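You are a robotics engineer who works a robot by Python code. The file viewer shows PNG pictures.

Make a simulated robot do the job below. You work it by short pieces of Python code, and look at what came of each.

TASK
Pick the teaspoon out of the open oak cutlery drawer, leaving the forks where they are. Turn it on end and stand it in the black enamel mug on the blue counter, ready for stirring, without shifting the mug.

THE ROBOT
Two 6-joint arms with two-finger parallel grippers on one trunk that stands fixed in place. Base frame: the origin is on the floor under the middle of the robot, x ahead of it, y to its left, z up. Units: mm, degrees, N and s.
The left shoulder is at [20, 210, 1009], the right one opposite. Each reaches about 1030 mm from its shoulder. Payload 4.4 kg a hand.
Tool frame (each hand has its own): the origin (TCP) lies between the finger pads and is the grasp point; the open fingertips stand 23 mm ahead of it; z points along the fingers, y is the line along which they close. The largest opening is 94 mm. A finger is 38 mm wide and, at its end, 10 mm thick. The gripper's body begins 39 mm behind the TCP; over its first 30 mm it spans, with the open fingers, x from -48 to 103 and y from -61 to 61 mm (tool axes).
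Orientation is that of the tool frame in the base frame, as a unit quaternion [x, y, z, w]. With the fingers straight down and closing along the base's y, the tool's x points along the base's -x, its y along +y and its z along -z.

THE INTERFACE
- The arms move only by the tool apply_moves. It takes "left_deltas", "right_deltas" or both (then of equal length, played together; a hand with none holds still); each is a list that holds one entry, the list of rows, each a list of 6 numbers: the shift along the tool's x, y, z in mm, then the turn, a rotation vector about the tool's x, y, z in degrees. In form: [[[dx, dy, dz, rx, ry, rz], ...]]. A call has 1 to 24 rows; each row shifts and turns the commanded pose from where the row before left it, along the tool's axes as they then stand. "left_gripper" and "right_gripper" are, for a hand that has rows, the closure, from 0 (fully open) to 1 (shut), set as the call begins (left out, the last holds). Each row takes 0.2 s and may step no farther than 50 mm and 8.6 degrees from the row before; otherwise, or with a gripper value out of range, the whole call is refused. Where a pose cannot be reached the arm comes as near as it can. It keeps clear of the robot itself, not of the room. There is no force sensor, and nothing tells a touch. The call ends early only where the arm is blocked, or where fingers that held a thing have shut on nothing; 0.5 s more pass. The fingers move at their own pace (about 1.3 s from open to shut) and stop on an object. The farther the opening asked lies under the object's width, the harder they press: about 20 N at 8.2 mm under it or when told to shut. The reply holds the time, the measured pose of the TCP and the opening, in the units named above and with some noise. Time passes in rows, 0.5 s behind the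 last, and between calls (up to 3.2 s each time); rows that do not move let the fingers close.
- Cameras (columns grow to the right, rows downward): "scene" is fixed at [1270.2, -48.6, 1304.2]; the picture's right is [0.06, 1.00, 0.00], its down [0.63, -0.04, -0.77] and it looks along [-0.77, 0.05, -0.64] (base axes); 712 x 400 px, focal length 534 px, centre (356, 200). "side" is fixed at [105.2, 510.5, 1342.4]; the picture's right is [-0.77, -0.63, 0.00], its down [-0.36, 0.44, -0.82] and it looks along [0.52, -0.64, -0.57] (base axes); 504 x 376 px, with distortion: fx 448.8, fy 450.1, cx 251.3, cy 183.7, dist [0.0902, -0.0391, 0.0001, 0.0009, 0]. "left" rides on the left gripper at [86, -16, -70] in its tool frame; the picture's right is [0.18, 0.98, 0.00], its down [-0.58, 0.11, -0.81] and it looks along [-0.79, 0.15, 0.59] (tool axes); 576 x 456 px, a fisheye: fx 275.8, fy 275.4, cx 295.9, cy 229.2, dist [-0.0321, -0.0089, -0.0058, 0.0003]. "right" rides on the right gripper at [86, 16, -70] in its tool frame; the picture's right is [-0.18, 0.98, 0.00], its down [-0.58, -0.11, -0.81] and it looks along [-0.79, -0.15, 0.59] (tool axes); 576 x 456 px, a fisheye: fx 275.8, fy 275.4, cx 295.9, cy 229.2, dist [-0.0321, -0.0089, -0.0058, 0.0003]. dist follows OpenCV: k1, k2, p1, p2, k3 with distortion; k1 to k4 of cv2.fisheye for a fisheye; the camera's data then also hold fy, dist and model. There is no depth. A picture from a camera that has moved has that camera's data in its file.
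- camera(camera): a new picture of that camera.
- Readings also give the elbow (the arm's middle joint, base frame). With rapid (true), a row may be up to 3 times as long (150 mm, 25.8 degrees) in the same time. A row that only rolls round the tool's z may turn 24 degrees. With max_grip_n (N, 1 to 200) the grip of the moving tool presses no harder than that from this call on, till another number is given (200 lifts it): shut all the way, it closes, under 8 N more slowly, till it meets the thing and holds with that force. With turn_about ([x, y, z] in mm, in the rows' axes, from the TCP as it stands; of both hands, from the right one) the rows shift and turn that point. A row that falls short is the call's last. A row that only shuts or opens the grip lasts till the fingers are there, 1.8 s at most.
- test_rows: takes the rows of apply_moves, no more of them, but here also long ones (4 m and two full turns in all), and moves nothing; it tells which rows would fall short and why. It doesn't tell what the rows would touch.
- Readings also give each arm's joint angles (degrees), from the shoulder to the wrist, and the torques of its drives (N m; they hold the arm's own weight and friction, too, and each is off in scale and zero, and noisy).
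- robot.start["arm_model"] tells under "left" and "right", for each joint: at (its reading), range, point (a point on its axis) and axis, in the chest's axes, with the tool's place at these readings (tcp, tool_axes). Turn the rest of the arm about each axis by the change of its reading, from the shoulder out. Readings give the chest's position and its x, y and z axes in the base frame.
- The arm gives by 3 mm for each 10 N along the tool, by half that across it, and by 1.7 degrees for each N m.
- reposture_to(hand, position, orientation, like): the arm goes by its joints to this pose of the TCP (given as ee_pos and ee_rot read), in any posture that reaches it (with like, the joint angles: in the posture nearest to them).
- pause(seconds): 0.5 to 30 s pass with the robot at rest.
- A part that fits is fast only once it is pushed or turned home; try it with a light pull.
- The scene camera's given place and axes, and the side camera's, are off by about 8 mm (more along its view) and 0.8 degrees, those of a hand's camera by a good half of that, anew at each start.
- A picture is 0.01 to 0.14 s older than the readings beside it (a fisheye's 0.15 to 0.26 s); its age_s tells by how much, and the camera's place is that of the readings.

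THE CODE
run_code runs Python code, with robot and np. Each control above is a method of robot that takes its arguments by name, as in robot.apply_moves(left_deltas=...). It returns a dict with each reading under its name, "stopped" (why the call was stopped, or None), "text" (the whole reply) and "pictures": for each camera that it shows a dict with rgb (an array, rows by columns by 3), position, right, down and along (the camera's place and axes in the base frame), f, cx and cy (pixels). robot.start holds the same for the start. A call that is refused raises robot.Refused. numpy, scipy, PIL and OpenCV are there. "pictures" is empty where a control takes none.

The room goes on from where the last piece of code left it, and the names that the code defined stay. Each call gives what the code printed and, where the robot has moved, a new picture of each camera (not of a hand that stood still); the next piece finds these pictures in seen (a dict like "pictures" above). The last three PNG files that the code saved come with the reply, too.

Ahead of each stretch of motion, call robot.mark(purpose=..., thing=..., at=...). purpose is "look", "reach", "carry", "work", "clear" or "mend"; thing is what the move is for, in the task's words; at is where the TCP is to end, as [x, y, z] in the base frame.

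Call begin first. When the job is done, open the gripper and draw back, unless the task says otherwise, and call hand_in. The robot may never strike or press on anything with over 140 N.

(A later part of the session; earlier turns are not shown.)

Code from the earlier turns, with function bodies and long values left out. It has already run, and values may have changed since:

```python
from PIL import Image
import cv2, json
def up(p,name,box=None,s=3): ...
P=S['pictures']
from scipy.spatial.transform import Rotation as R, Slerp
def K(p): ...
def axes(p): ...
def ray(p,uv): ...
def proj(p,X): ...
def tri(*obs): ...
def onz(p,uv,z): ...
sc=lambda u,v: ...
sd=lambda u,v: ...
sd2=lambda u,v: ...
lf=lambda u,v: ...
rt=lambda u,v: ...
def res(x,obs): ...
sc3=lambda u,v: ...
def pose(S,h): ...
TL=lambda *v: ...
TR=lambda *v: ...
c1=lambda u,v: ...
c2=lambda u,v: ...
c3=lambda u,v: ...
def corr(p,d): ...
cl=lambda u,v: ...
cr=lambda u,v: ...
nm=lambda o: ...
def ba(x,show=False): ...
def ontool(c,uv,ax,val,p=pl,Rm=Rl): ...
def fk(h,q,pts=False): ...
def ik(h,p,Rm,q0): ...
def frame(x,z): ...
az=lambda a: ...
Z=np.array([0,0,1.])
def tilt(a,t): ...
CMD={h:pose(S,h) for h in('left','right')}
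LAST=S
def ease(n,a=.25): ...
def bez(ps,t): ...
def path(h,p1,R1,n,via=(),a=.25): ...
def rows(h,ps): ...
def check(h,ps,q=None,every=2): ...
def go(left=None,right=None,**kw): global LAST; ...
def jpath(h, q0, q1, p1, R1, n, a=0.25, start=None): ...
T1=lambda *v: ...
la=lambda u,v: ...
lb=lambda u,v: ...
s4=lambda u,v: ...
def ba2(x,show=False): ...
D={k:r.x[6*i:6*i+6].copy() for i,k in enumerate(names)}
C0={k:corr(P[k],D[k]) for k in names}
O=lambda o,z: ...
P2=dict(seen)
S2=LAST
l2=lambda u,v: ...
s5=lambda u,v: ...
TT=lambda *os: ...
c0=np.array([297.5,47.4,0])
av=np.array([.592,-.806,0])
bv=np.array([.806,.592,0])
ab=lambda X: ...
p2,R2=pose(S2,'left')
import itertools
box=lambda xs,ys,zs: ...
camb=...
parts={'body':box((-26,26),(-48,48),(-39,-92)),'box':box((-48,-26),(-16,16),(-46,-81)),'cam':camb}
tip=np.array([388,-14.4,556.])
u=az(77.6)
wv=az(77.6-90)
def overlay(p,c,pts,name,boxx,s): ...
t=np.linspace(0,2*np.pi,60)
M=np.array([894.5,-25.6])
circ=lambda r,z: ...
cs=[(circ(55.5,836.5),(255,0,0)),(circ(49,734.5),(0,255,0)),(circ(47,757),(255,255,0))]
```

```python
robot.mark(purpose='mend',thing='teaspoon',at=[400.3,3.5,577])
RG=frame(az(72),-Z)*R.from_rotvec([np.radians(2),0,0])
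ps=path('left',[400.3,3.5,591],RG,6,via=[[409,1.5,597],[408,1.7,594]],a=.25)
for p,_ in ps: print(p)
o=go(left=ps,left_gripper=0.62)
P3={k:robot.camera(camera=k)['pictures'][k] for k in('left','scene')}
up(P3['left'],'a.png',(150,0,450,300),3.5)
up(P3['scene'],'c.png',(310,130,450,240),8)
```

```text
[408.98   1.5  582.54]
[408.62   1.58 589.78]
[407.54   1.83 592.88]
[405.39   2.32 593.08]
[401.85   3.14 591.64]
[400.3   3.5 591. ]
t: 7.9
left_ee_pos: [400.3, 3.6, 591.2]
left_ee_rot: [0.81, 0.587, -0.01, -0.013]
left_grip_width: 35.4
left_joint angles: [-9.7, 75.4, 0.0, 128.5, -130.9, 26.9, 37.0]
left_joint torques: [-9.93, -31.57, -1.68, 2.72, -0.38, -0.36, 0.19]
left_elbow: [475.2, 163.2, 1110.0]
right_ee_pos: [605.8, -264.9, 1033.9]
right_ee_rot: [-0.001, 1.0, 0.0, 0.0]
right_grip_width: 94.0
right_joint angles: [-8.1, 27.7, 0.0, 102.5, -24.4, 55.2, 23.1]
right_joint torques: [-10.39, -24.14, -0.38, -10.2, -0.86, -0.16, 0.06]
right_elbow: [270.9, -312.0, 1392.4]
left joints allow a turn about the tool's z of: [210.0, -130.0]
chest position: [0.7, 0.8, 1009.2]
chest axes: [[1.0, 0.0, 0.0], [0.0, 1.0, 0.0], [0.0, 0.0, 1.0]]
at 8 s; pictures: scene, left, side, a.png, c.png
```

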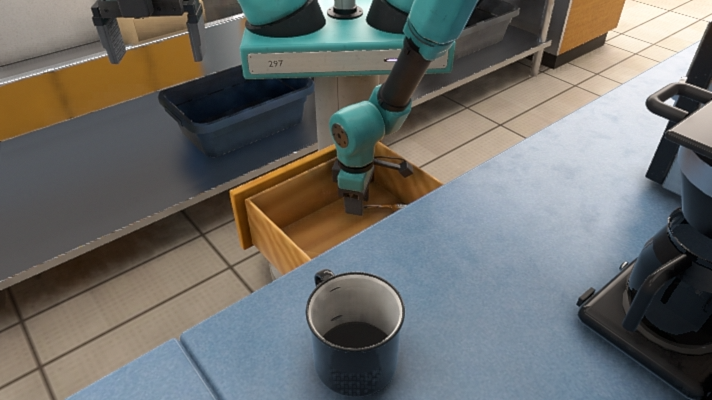

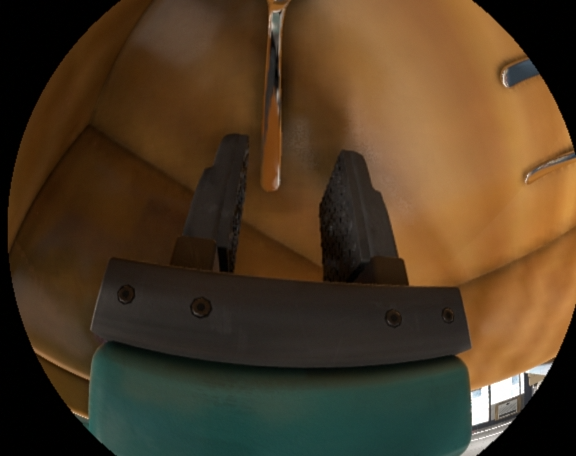

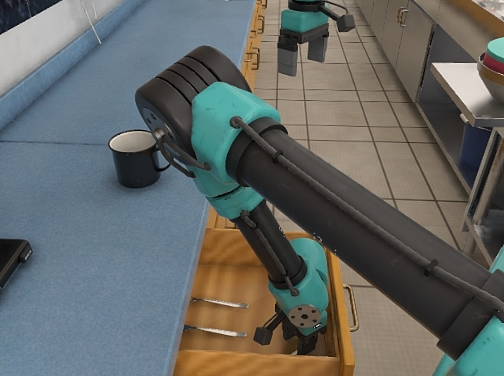

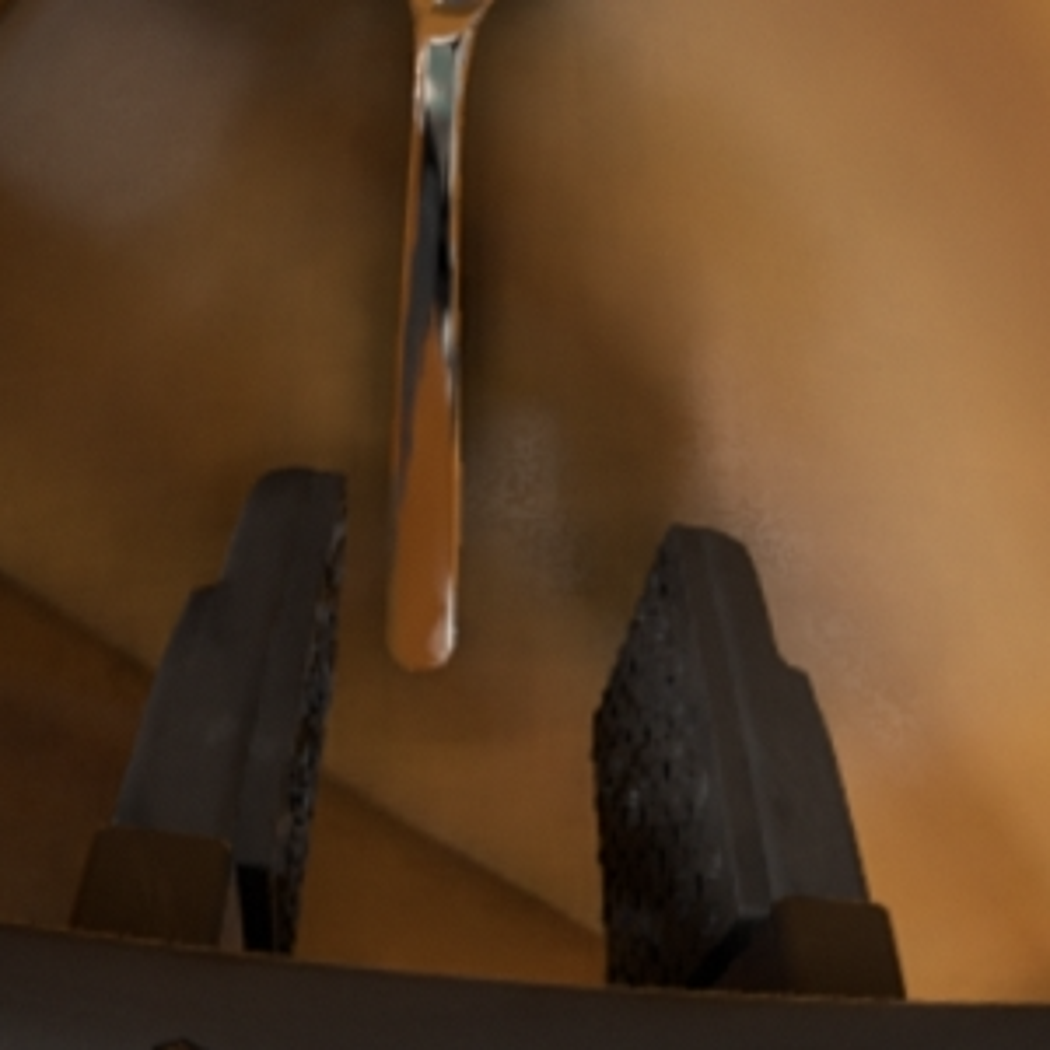

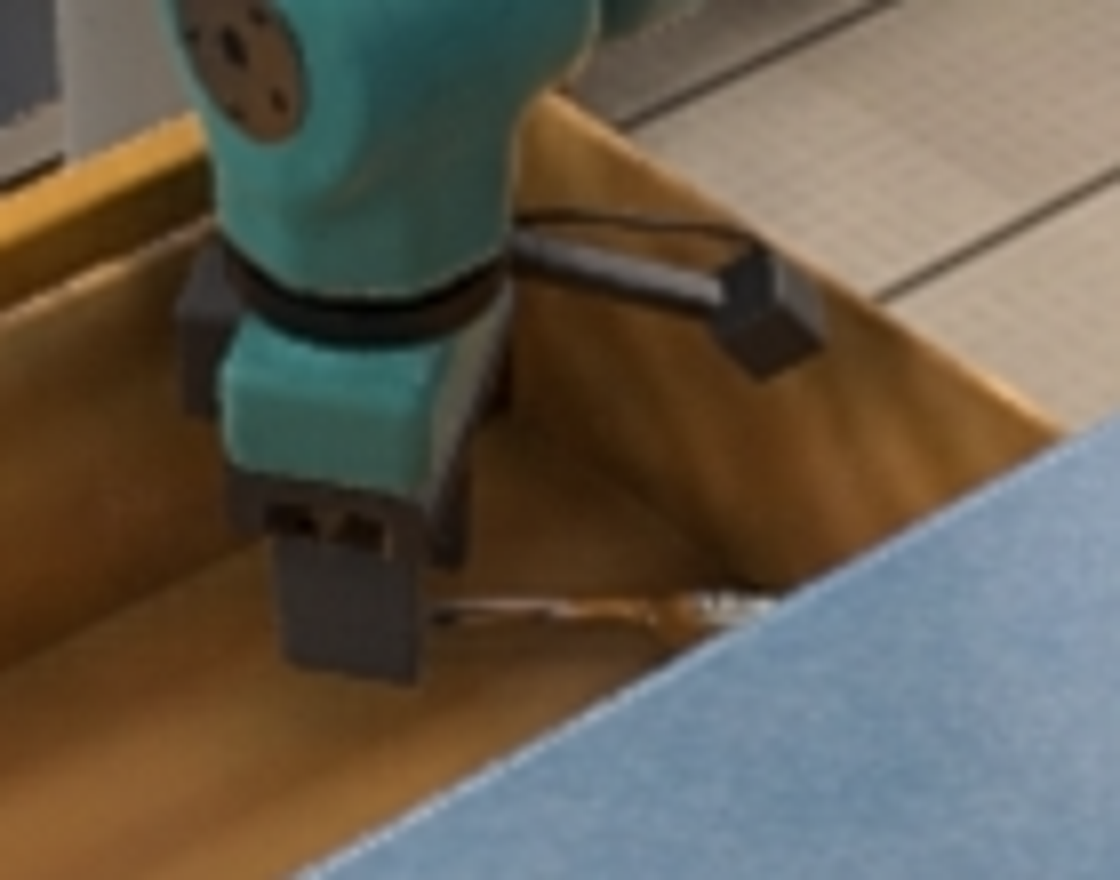

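```python
C0['L3']=corr(P3['left'],D['left']);l3=lambda u,v:('L3',(150+u/3.5,v/3.5))
pG=np.array([400.3,3.5,577])
tl=lambda X:RG.inv().apply(X-pG).round(1)
for o_,z in[(l3(420,670),556),(l3(388,635),557),(l3(458,635),557),(l3(394,450),562),(l3(461,450),562),(l3(445,37),568)]: print(O(o_,z),tl(O(o_,z)))
print(TT(l3(445,37),s5(648,608)))
for z in(550,553,556): print(z,'front b',[float(ab(O(o,z))[1]) for o in[l3(0,572),l3(150,668),l3(328,775),l3(597,935)]])
```

```text
[385.9 -16.5 556. ] [-23.5  -6.8  21.2]
[383.   -7.9 557. ] [-16.2 -12.2  20.4]
[393.   -9.1 557. ] [-14.2  -2.3  20.1]
[391.8  25.7 562. ] [ 18.5 -14.4  15.5]
[399.4  24.7 562. ] [19.9 -6.9 15.2]
[406.2  73.7 568. ] [ 68.6 -15.8   9.6]
(array([406.3,  74.1, 568.4]), [0.4, 0.4])
550 front b [-3.2, -4.0, -4.1, -5.5]
553 front b [0.2, -0.6, -0.8, -2.1]
556 front b [3.6, 2.8, 2.6, 1.4]
at 8 s; pictures: none, as the robot has not moved
```

```python
pG=np.array([399.7,1.8,577.5])
robot.mark(purpose='reach',thing='teaspoon',at=pG.tolist())
o=go(left=path('left',pG,RG,4,a=.4),left_gripper=0.57)
P4={k:robot.camera(camera=k)['pictures'][k] for k in('left',)}
up(P4['left'],'a.png',(150,0,450,300),3.5)
```

```text
t: 8.8
left_ee_pos: [399.6, 0.2, 580.8]
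left_ee_rot: [0.809, 0.587, -0.009, -0.012]
left_grip_width: 40.5
left_joint angles: [-9.4, 76.8, 0.0, 127.5, -131.9, 27.3, 37.8]
left_joint torques: [-8.31, -27.82, -1.58, 1.45, -0.03, -0.47, 0.17]
left_elbow: [475.7, 161.7, 1100.9]
right_ee_pos: [605.7, -264.9, 1033.9]
right_ee_rot: [-0.001, 1.0, 0.0, 0.0]
right_grip_width: 94.0
right_joint angles: [-8.1, 27.7, 0.0, 102.5, -24.4, 55.2, 23.1]
right_joint torques: [-10.35, -24.14, -0.07, -9.91, -0.88, -0.16, 0.04]
right_elbow: [270.9, -312.0, 1392.4]
left joints allow a turn about the tool's z of: [210.0, -130.0]
chest position: [0.6, 0.8, 1009.2]
chest axes: [[1.0, 0.0, 0.0001], [0.0, 1.0, 0.0], [-0.0001, 0.0, 1.0]]
at 9 s; pictures: scene, left, side, a.png
```

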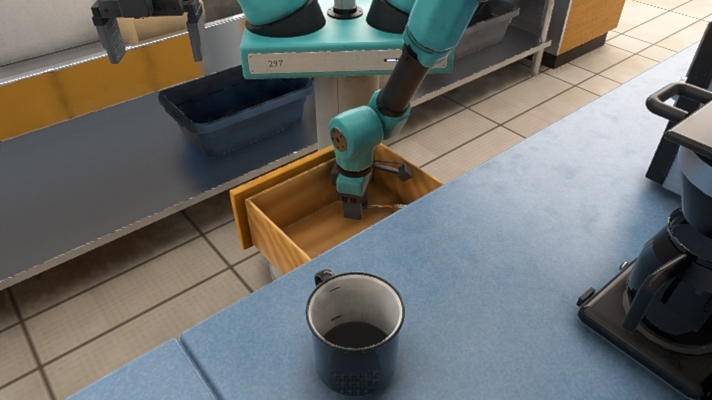

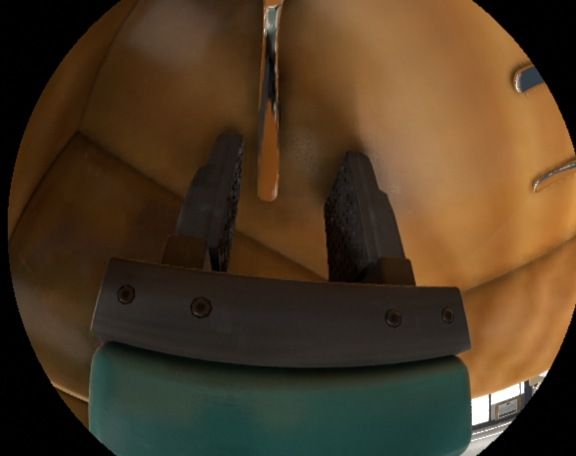

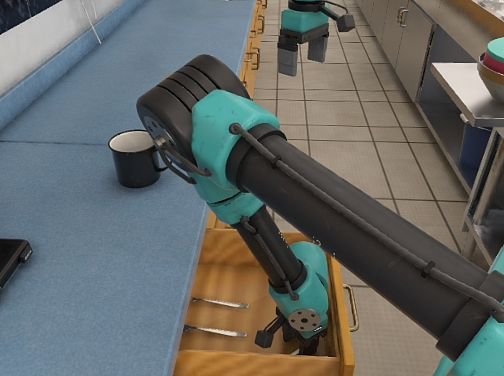

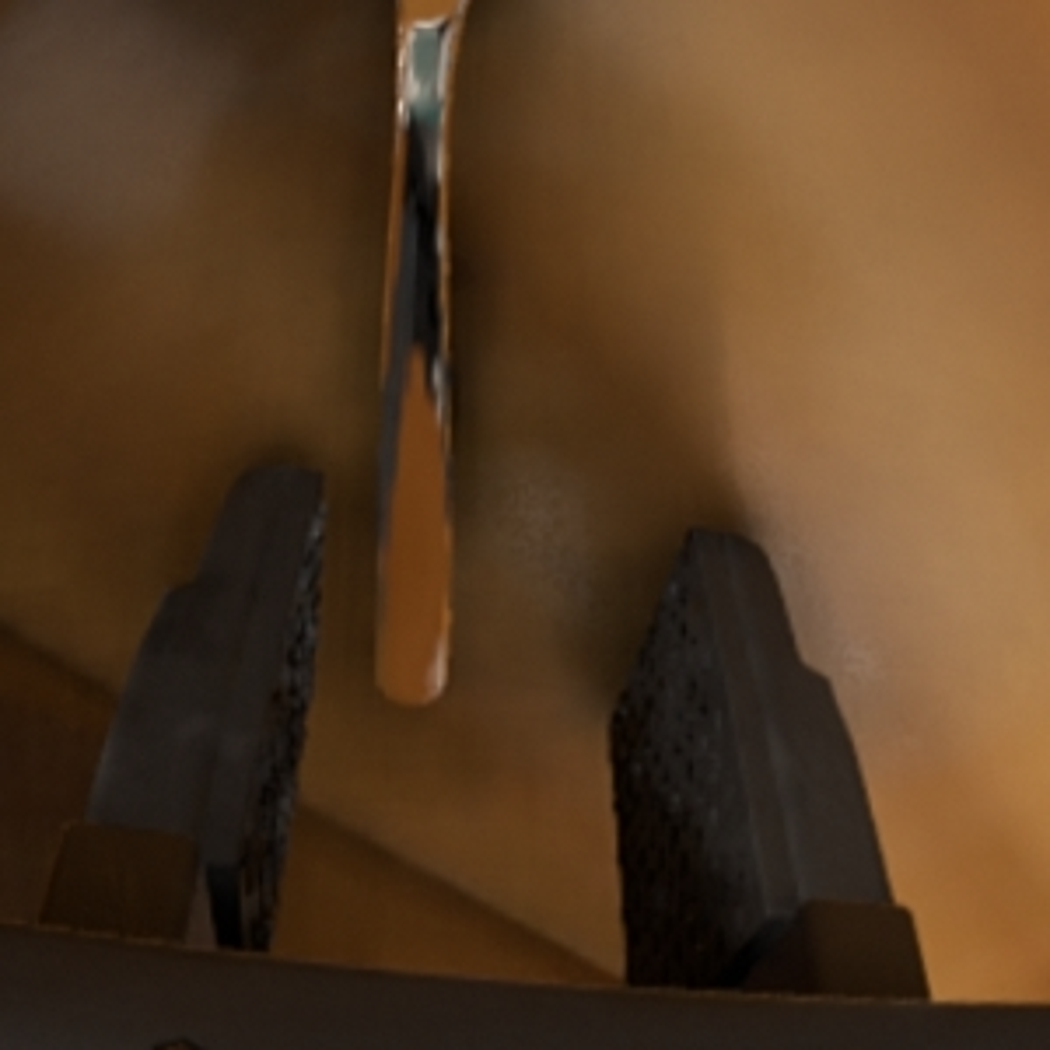

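```python
pG=np.array([399.6,0.8,581.0]);RG=frame(az(72),-Z)*R.from_rotvec([np.radians(1.3),0,0])
robot.mark(purpose='reach',thing='teaspoon',at=pG.tolist())
o=go(left=[(pG,RG)]*5,left_gripper=1.0,max_grip_n=15)
P5={k:robot.camera(camera=k)['pictures'][k] for k in('left','scene')}
up(P5['left'],'a.png',(150,0,450,300),3.5)
up(P5['scene'],'c.png',(310,130,450,240),8)
```

```text
t: 10.3
left_ee_pos: [399.4, -1.2, 580.7]
left_ee_rot: [0.81, 0.587, -0.007, -0.01]
left_grip_width: 8.9
left_joint angles: [-9.5, 76.8, 0.0, 127.5, -132.4, 27.6, 38.4]
left_joint torques: [-10.04, -31.3, -1.85, 2.99, -0.35, -0.42, 0.15]
left_elbow: [479.5, 157.3, 1097.4]
right_ee_pos: [605.8, -264.9, 1033.9]
right_ee_rot: [-0.001, 1.0, 0.0, 0.0]
right_grip_width: 94.0
right_joint angles: [-8.1, 27.7, 0.0, 102.5, -24.4, 55.2, 23.1]
right_joint torques: [-10.48, -24.12, -0.2, -10.23, -0.93, -0.17, 0.03]
right_elbow: [270.9, -312.0, 1392.4]
left joints allow a turn about the tool's z of: [210.0, -130.0]
chest position: [0.7, 0.8, 1009.2]
chest axes: [[1.0, 0.0, 0.0], [0.0, 1.0, 0.0], [0.0, 0.0, 1.0]]
at 10 s; pictures: scene, left, side, a.png, c.png
```

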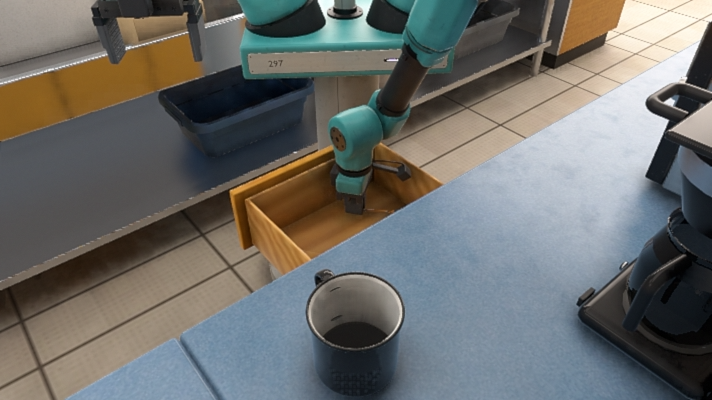

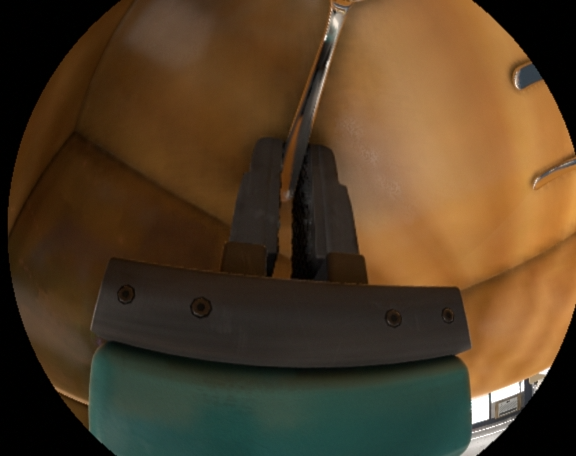

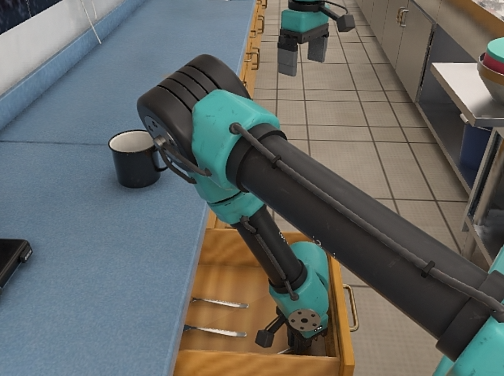

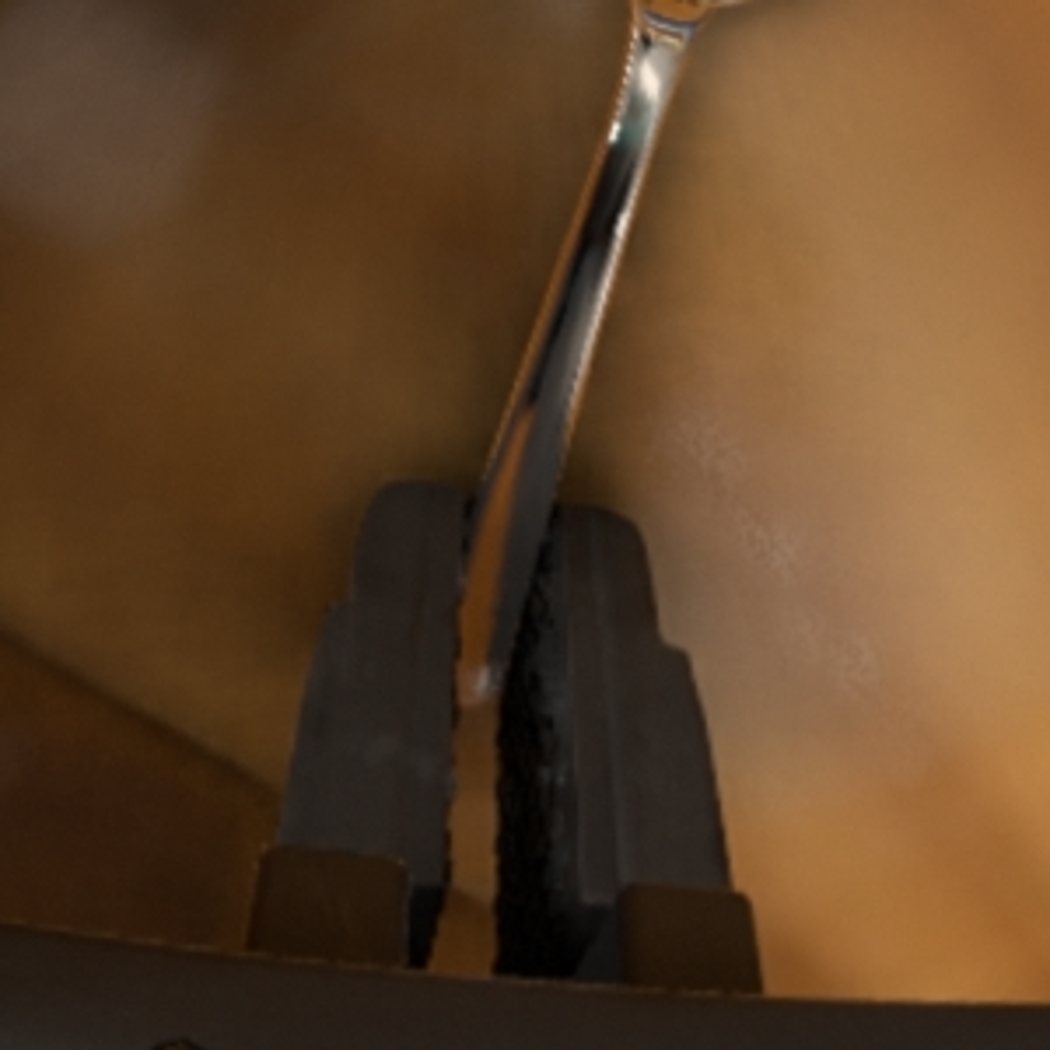

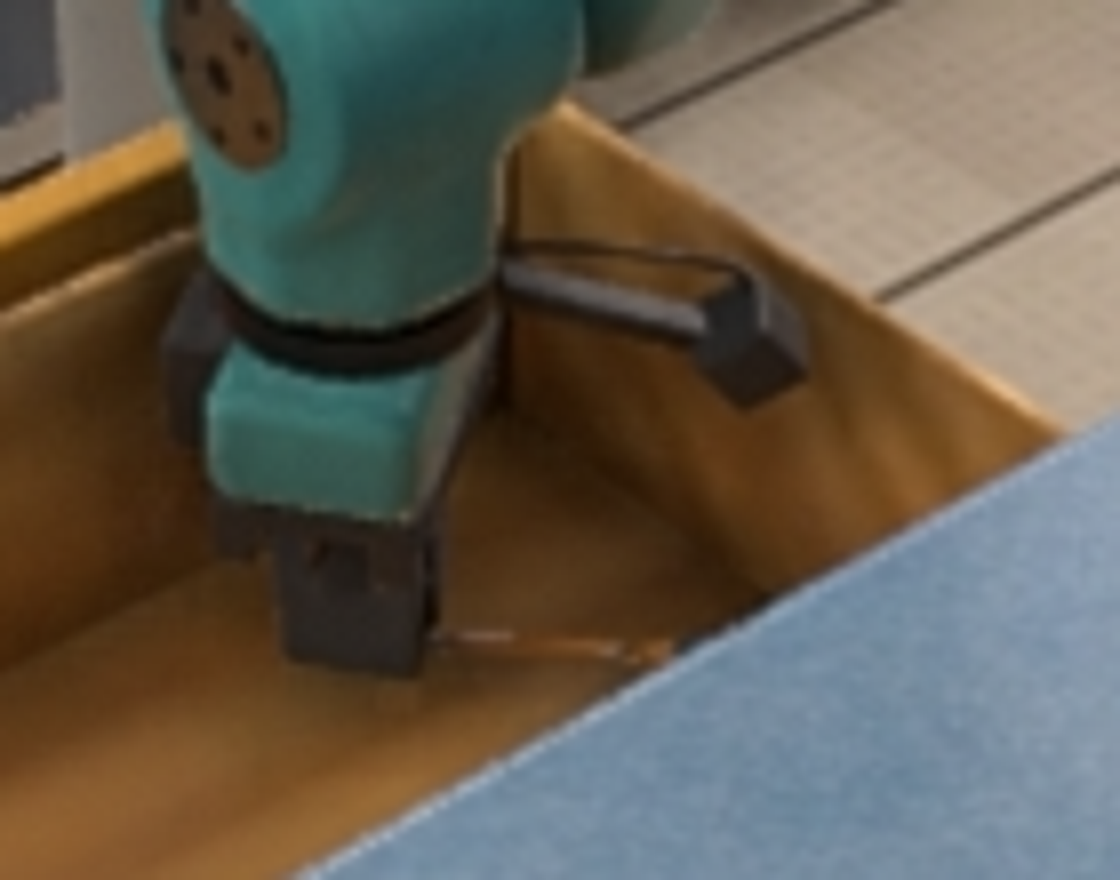

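```python
robot.mark(purpose='carry',thing='teaspoon',at=[905,-40,856])
o=go(left=path('left',[403,0.8,625],RG,6,a=.45))
P6={k:robot.camera(camera=k)['pictures'][k] for k in('left','scene','side')};S6=LAST
up(P6['left'],'a.png',(150,0,450,300),3.5)
up(P6['side'],'b.png',(220,270,350,376),8)
up(P6['scene'],'c.png',(310,130,450,240),8)
```

```text
t: 11.9
left_ee_pos: [403.2, -0.5, 624.2]
left_ee_rot: [0.81, 0.587, -0.007, -0.009]
left_grip_width: 8.8
left_joint angles: [-12.0, 71.2, 0.0, 131.0, -128.3, 25.5, 36.4]
left_joint torques: [-10.03, -31.34, -1.94, 2.34, -0.25, -0.47, 0.14]
left_elbow: [466.1, 160.0, 1147.5]
right_ee_pos: [605.8, -264.9, 1033.9]
right_ee_rot: [-0.001, 1.0, 0.0, 0.0]
right_grip_width: 94.0
right_joint angles: [-8.1, 27.7, 0.0, 102.5, -24.4, 55.2, 23.1]
right_joint torques: [-10.53, -24.0, -0.35, -10.27, -0.9, -0.19, 0.07]
right_elbow: [270.9, -312.0, 1392.4]
left joints allow a turn about the tool's z of: [210.0, -130.0]
chest position: [0.7, 0.8, 1009.2]
chest axes: [[1.0, 0.0, 0.0], [0.0, 1.0, 0.0], [0.0, 0.0, 1.0]]
at 12 s; pictures: scene, left, side, a.png, b.png, c.png
```

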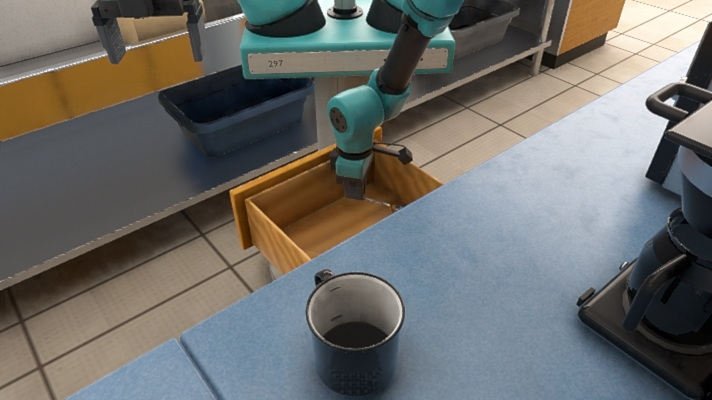

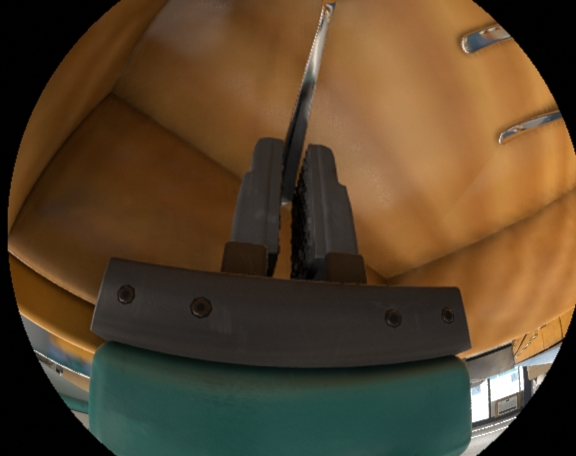

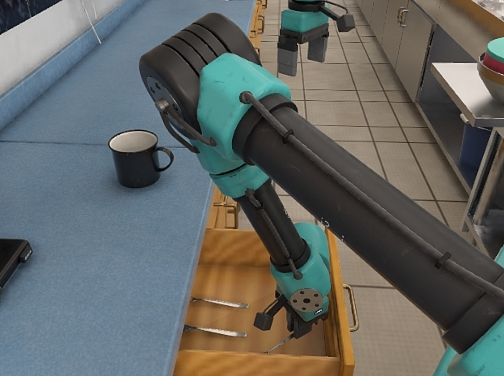

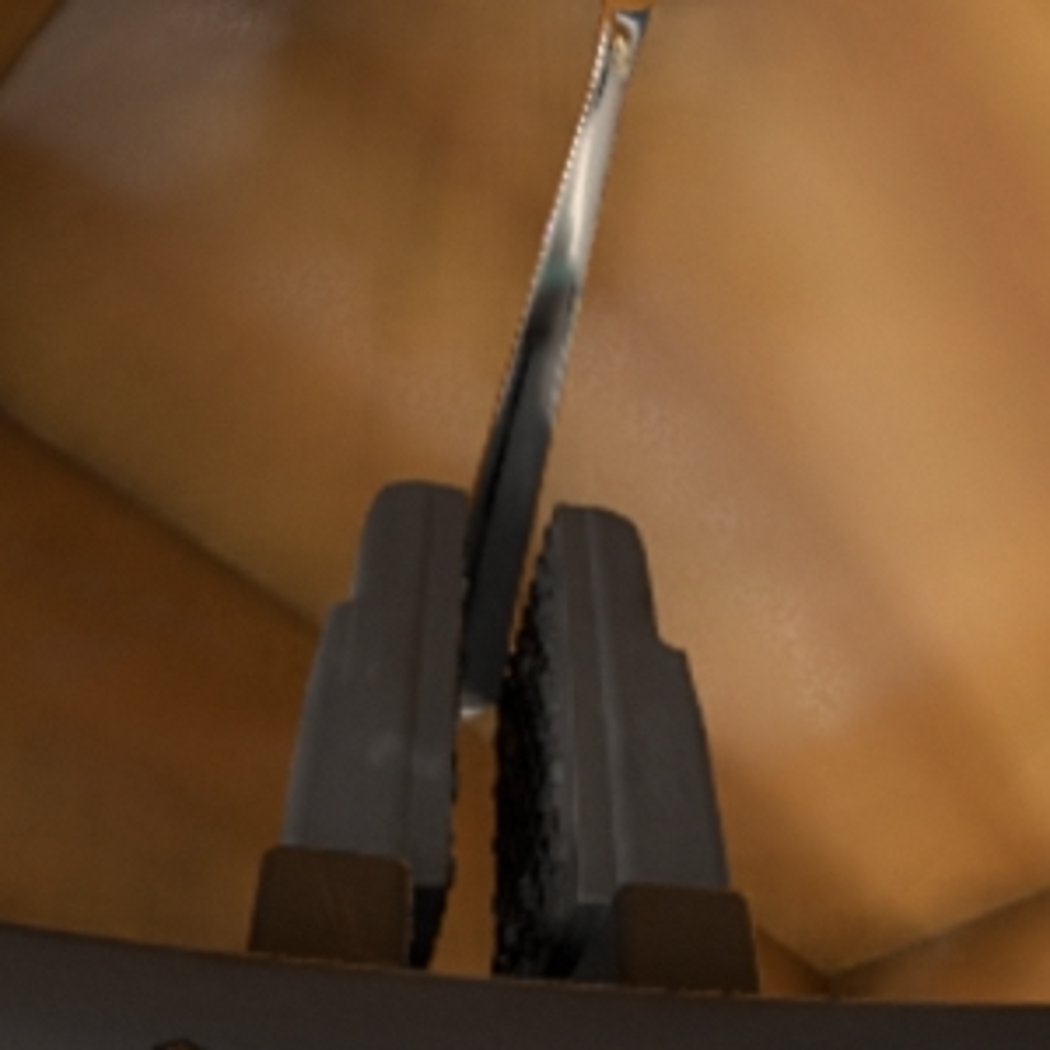

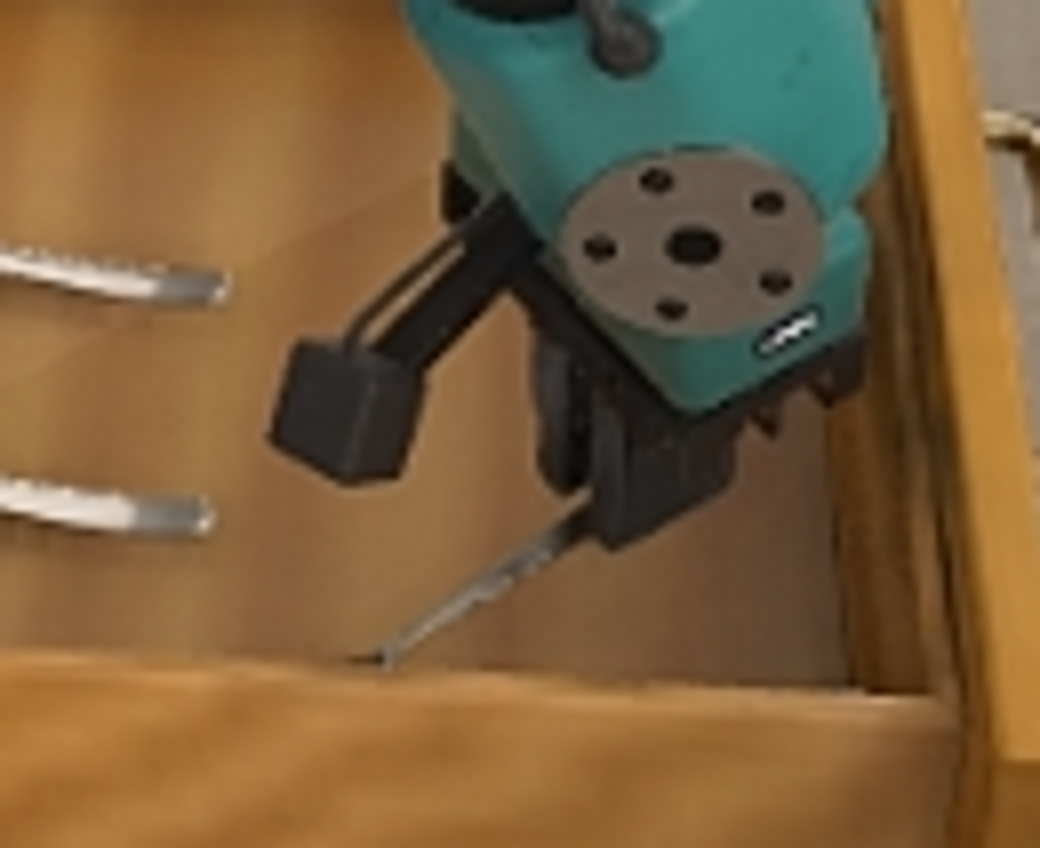

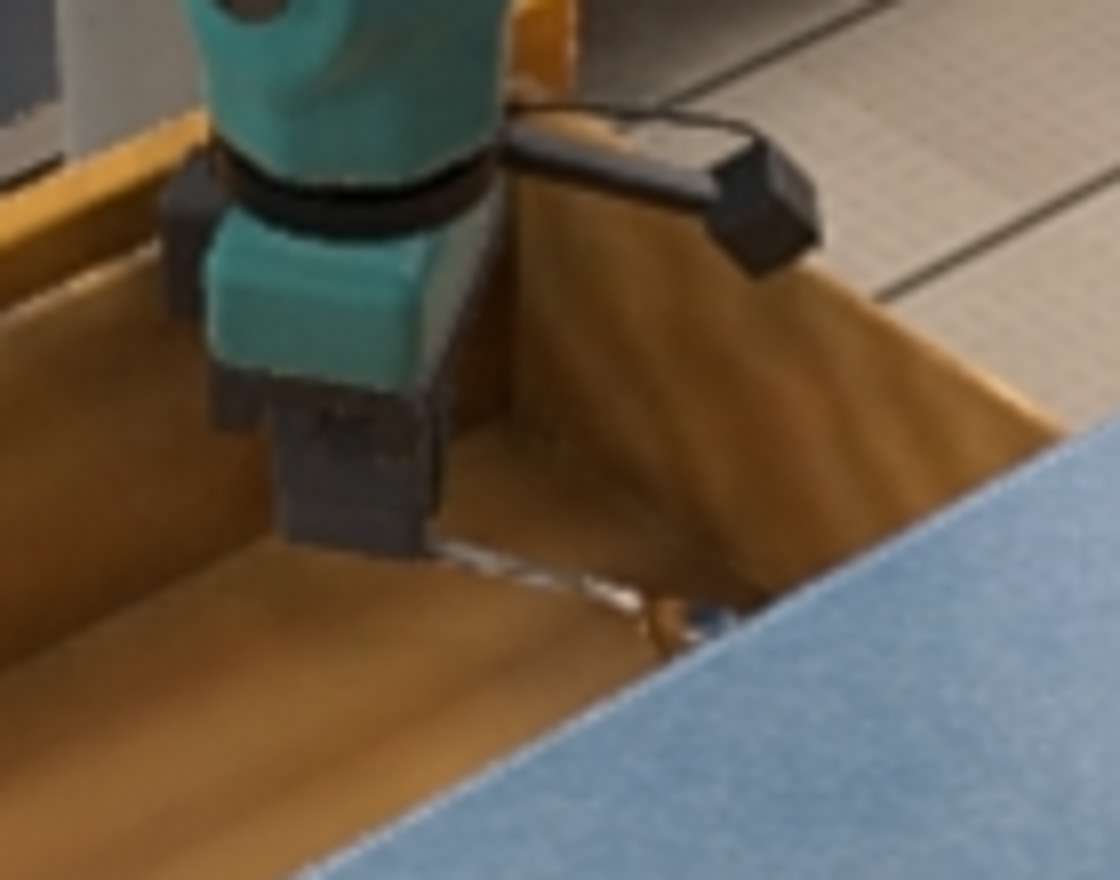

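```python
C0['L6']=corr(P6['left'],D['left']);l6=lambda u,v:('L6',(150+u/3.5,v/3.5));d6=lambda u,v:('side',(220+u/8,270+v/8))
C0['L5']=corr(P5['left'],D['left']);l5=lambda u,v:('L5',(150+u/3.5,v/3.5))
p6,R6=pose(S6,'left');p5=np.array([399.4,-1.2,580.7])
X,e=TT(l6(626,12),s5(642,610));print(X,e,R6.inv().apply(X-p6))
X,e=TT(l6(626,12),s5(642,610),d6(380,662));print(X,e,R6.inv().apply(X-p6))
X,e=TT(l5(668,25),s5(632,652));print(X,e,R6.inv().apply(X-p5))
P7={k:robot.camera(camera=k)['pictures'][k] for k in('left','scene','side')}
def bright(p,boxx,s,g=.6):
    im=Image.fromarray((255*(np.asarray(p['rgb'])/255.)**g).astype(np.uint8)).crop(boxx);return im.resize((int(im.width*s),int(im.height*s)),Image.BICUBIC)
def strip(ims,name):
    W=sum(i.width for i in ims);o=Image.new('RGB',(W,max(i.height for i in ims)));x=0
    for i in ims:o.paste(i,(x,0));x+=i.width
    o.save(name)
strip([bright(p['left'],(250,120,320,230),6) for p in(P5,P6,P7)],'a.png')
up(P7['scene'],'c.png',(310,130,450,240),8)
```

```text
[427.4  69.7 585.8] [0.5, 0.5] [74.28  2.02 38.31]
[426.8  69.9 584.7] [1.0, 0.5, 0.7] [74.28  1.41 39.42]
[425.3  69.4 569.1] [1.1, 1.1] [75.16  2.9  11.48]
at 12 s; pictures: a.png, c.png
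```

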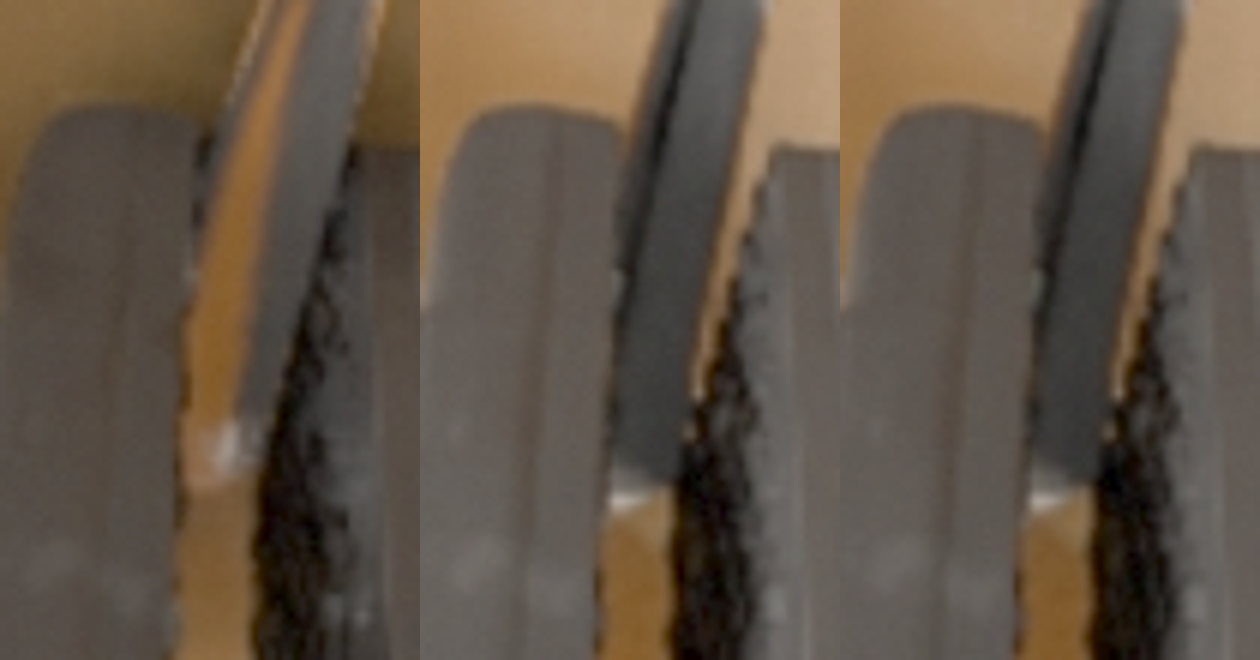

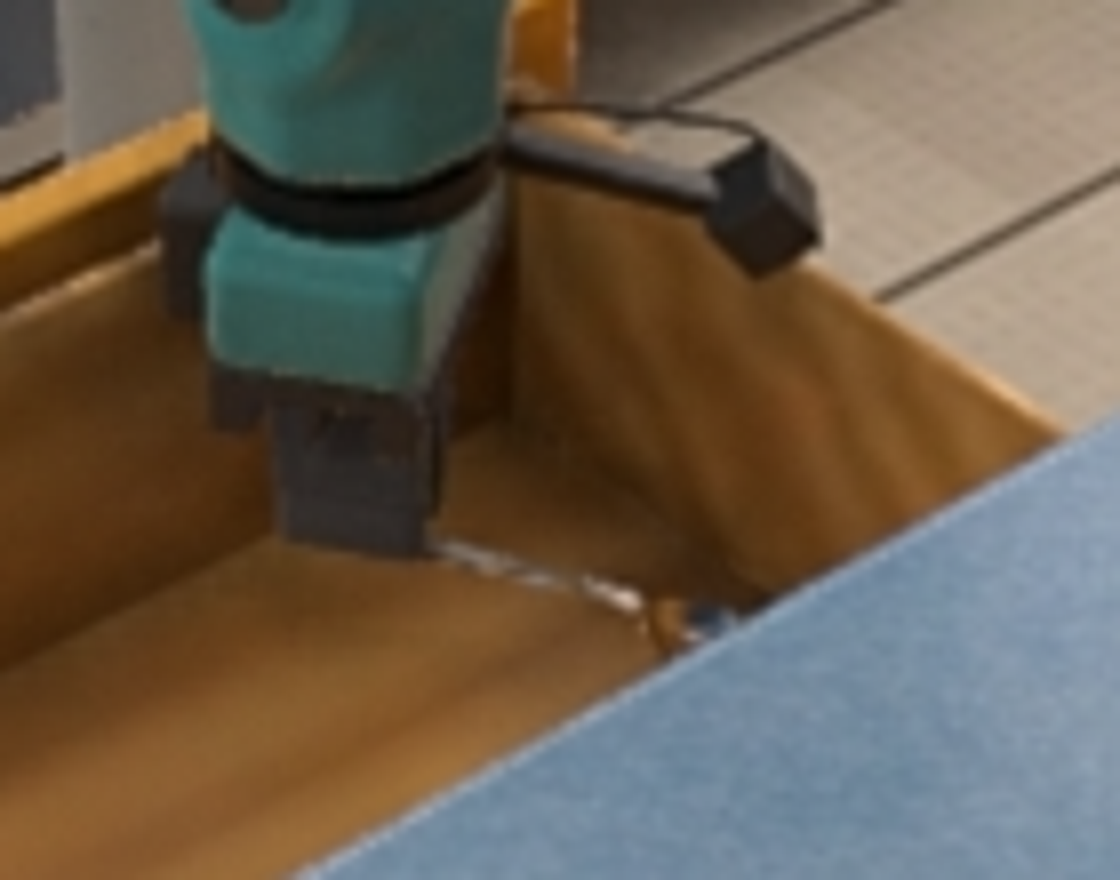

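```python
print(robot.camera(camera='left').get('t'))
def placeR(psi,beta): return frame(-Z,az(psi)*np.cos(np.radians(beta))-Z*np.sin(np.radians(beta)))
M3=np.array([894.5,-25.6,0])
RA=placeR(-45,34);pA=M3+az(-45)*22+[0,0,1000]
q0=ik('left',*CMD['left'],np.array(LAST['left_joint angles']))[0]
qA,e=ik('left',pA,RA,np.array([-15,65,0,50,-90,-45,30.]));print(qA,e)
q1=ik('left',np.array([430,-20,800.]),RG,q0)[0];print(q0,q1)
def jbez(h,qs,p1,R1,n,a=.25):
    p0,R0=CMD[h];(a0,b0),(a1,b1)=fk(h,qs[0]),fk(h,qs[-1])
    ts=np.linspace(0,1,200);F=[fk(h,bez(qs,t)) for t in ts]
    d=np.r_[0,np.cumsum([np.hypot(np.linalg.norm(B[0]-A[0]),250*(A[1].inv()*B[1]).magnitude()) for A,B in zip(F[:-1],F[1:])])]
    out=[];Q=[]
    for t in np.interp(ease(n,a),d/d[-1],ts):
        Q.append(bez(qs,t));p,Rm=fk(h,Q[-1])
        out.append((p+(1-t)*(p0-a0)+t*(p1-a1),R.from_rotvec((1-t)*(R0*b0.inv()).as_rotvec()+t*(R1*b1.inv()).as_rotvec())*Rm))
    return out,Q
def show(ps,Q):
    for (p,Rm),q in zip(ps,Q):
        cam=p+Rm.apply(camb);cam=cam[cam[:,2].argmin()]
        print(p.round(),'q',q.round()[[0,1,3,4,5,6]],'tcp',ab(p).round()[:2],'bowl',ab(p+Rm.apply([114,2,57])).round(),'cam',ab(cam).round(),'pitch',round(np.degrees(np.arcsin(-Rm.apply([0,0,1])[2]))))
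qs=[q0,np.array([-25,47,0,139,-115,14,42.]),np.array([-28,42,0,105,-100,-35,40.]),qA]
ps,Q=jbez('left',qs,pA,RA,24);show(ps,Q)
```

```text
None
[  -8.56   65.3     0.     57.47 -135.03  -22.26   99.53] 0.00014992248029881936
[ -11.88   71.07   -0.    131.18 -128.52   25.56   36.5 ] [-29.67  50.08  -0.   134.55 -68.49  18.35  -8.92]
[404.   0. 629.] q [ -12.   71.  131. -128.   25.   37.] tcp [101.  58.] bowl [ 35. 151. 571.] cam [ 42. 131. 690.] pitch 89
[408.  -3. 639.] q [ -13.   69.  132. -128.   25.   37.] tcp [106.  59.] bowl [ 39. 151. 582.] cam [ 45. 132. 700.] pitch 89
[414.  -8. 656.] q [ -14.   67.  132. -126.   23.   37.] tcp [113.  61.] bowl [ 46. 152. 598.] cam [ 50. 133. 716.] pitch 89
[423. -16. 679.] q [ -15.   64.  132. -124.   21.   38.] tcp [125.  64.] bowl [ 57. 152. 618.] cam [ 44. 117. 736.] pitch 88
[436. -29. 706.] q [ -17.   61.  132. -122.   18.   39.] tcp [143.  67.] bowl [ 74. 152. 641.] cam [ 58. 118. 759.] pitch 85
[453. -46. 737.] q [ -19.   58.  131. -120.   14.   40.] tcp [168.  70.] bowl [ 99. 150. 665.] cam [ 77. 119. 784.] pitch 82
[474. -66. 768.] q [ -20.   56.  129. -118.    9.   41.] tcp [196.  75.] bowl [129. 149. 688.] cam [100. 121. 806.] pitch 77
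[496. -86. 797.] q [ -21.   54.  126. -116.    5.   42.] tcp [225.  81.] bowl [160. 149. 710.] cam [125. 125. 827.] pitch 72
[ 520. -104.  826.] q [ -22.   52.  123. -115.    0.   44.] tcp [254.  89.] bowl [194. 150. 732.] cam [151. 130. 846.] pitch 68
[ 545. -122.  854.] q [ -22.   51.  119. -114.   -4.   46.] tcp [283. 100.] bowl [227. 154. 753.] cam [177. 137. 865.] pitch 63
[ 572. -136.  883.] q [ -22.   50.  115. -114.   -8.   48.] tcp [311. 113.] bowl [261. 161. 776.] cam [203. 146. 885.] pitch 58
[ 601. -148.  911.] q [ -22.   50.  110. -113.  -11.   50.] tcp [338. 129.] bowl [294. 171. 799.] cam [207. 167. 904.] pitch 53
[ 632. -157.  938.] q [ -22.   50.  105. -114.  -15.   54.] tcp [363. 149.] bowl [325. 185. 822.] cam [239. 202. 921.] pitch 49
[ 666. -161.  964.] q [ -21.   51.  100. -115.  -18.   58.] tcp [386. 174.] bowl [355. 204. 845.] cam [261. 220. 938.] pitch 45
[ 703. -160.  988.] q [ -20.   52.   94. -116.  -20.   62.] tcp [407. 204.] bowl [380. 228. 865.] cam [281. 243. 952.] pitch 42
[ 741. -153. 1006.] q [ -18.   54.   87. -118.  -23.   68.] tcp [424. 239.] bowl [401. 258. 882.] cam [298. 269. 964.] pitch 39
[ 780. -139. 1017.] q [ -17.   56.   81. -121.  -24.   74.] tcp [436. 278.] bowl [416. 293. 892.] cam [309. 299. 971.] pitch 37
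[ 817. -119. 1021.] q [ -15.   58.   74. -124.  -24.   80.] tcp [442. 320.] bowl [424. 330. 895.] cam [315. 329. 972.] pitch 35
[ 849.  -98. 1019.] q [ -13.   60.   69. -127.  -24.   86.] tcp [444. 358.] bowl [426. 365. 893.] cam [317. 356. 968.] pitch 35
[ 873.  -78. 1014.] q [ -11.   62.   64. -130.  -24.   91.] tcp [442. 389.] bowl [424. 393. 888.] cam [316. 377. 963.] pitch 34
[ 890.  -63. 1009.] q [ -10.   63.   61. -132.  -23.   95.] tcp [439. 412.] bowl [422. 414. 882.] cam [314. 393. 957.] pitch 34
[ 901.  -51. 1004.] q [  -9.   64.   59. -134.  -23.   97.] tcp [437. 428.] bowl [420. 429. 878.] cam [313. 404. 952.] pitch 34
[ 908.  -44. 1001.] q [  -9.   65.   58. -135.  -22.   99.] tcp [435. 438.] bowl [418. 438. 875.] cam [312. 410. 949.] pitch 34
[ 910.  -41. 1000.] q [  -9.   65.   57. -135.  -22.  100.] tcp [434. 441.] bowl [417. 441. 874.] cam [311. 412. 948.] pitch 34
at 12 s; pictures: none, as the robot has not moved
```

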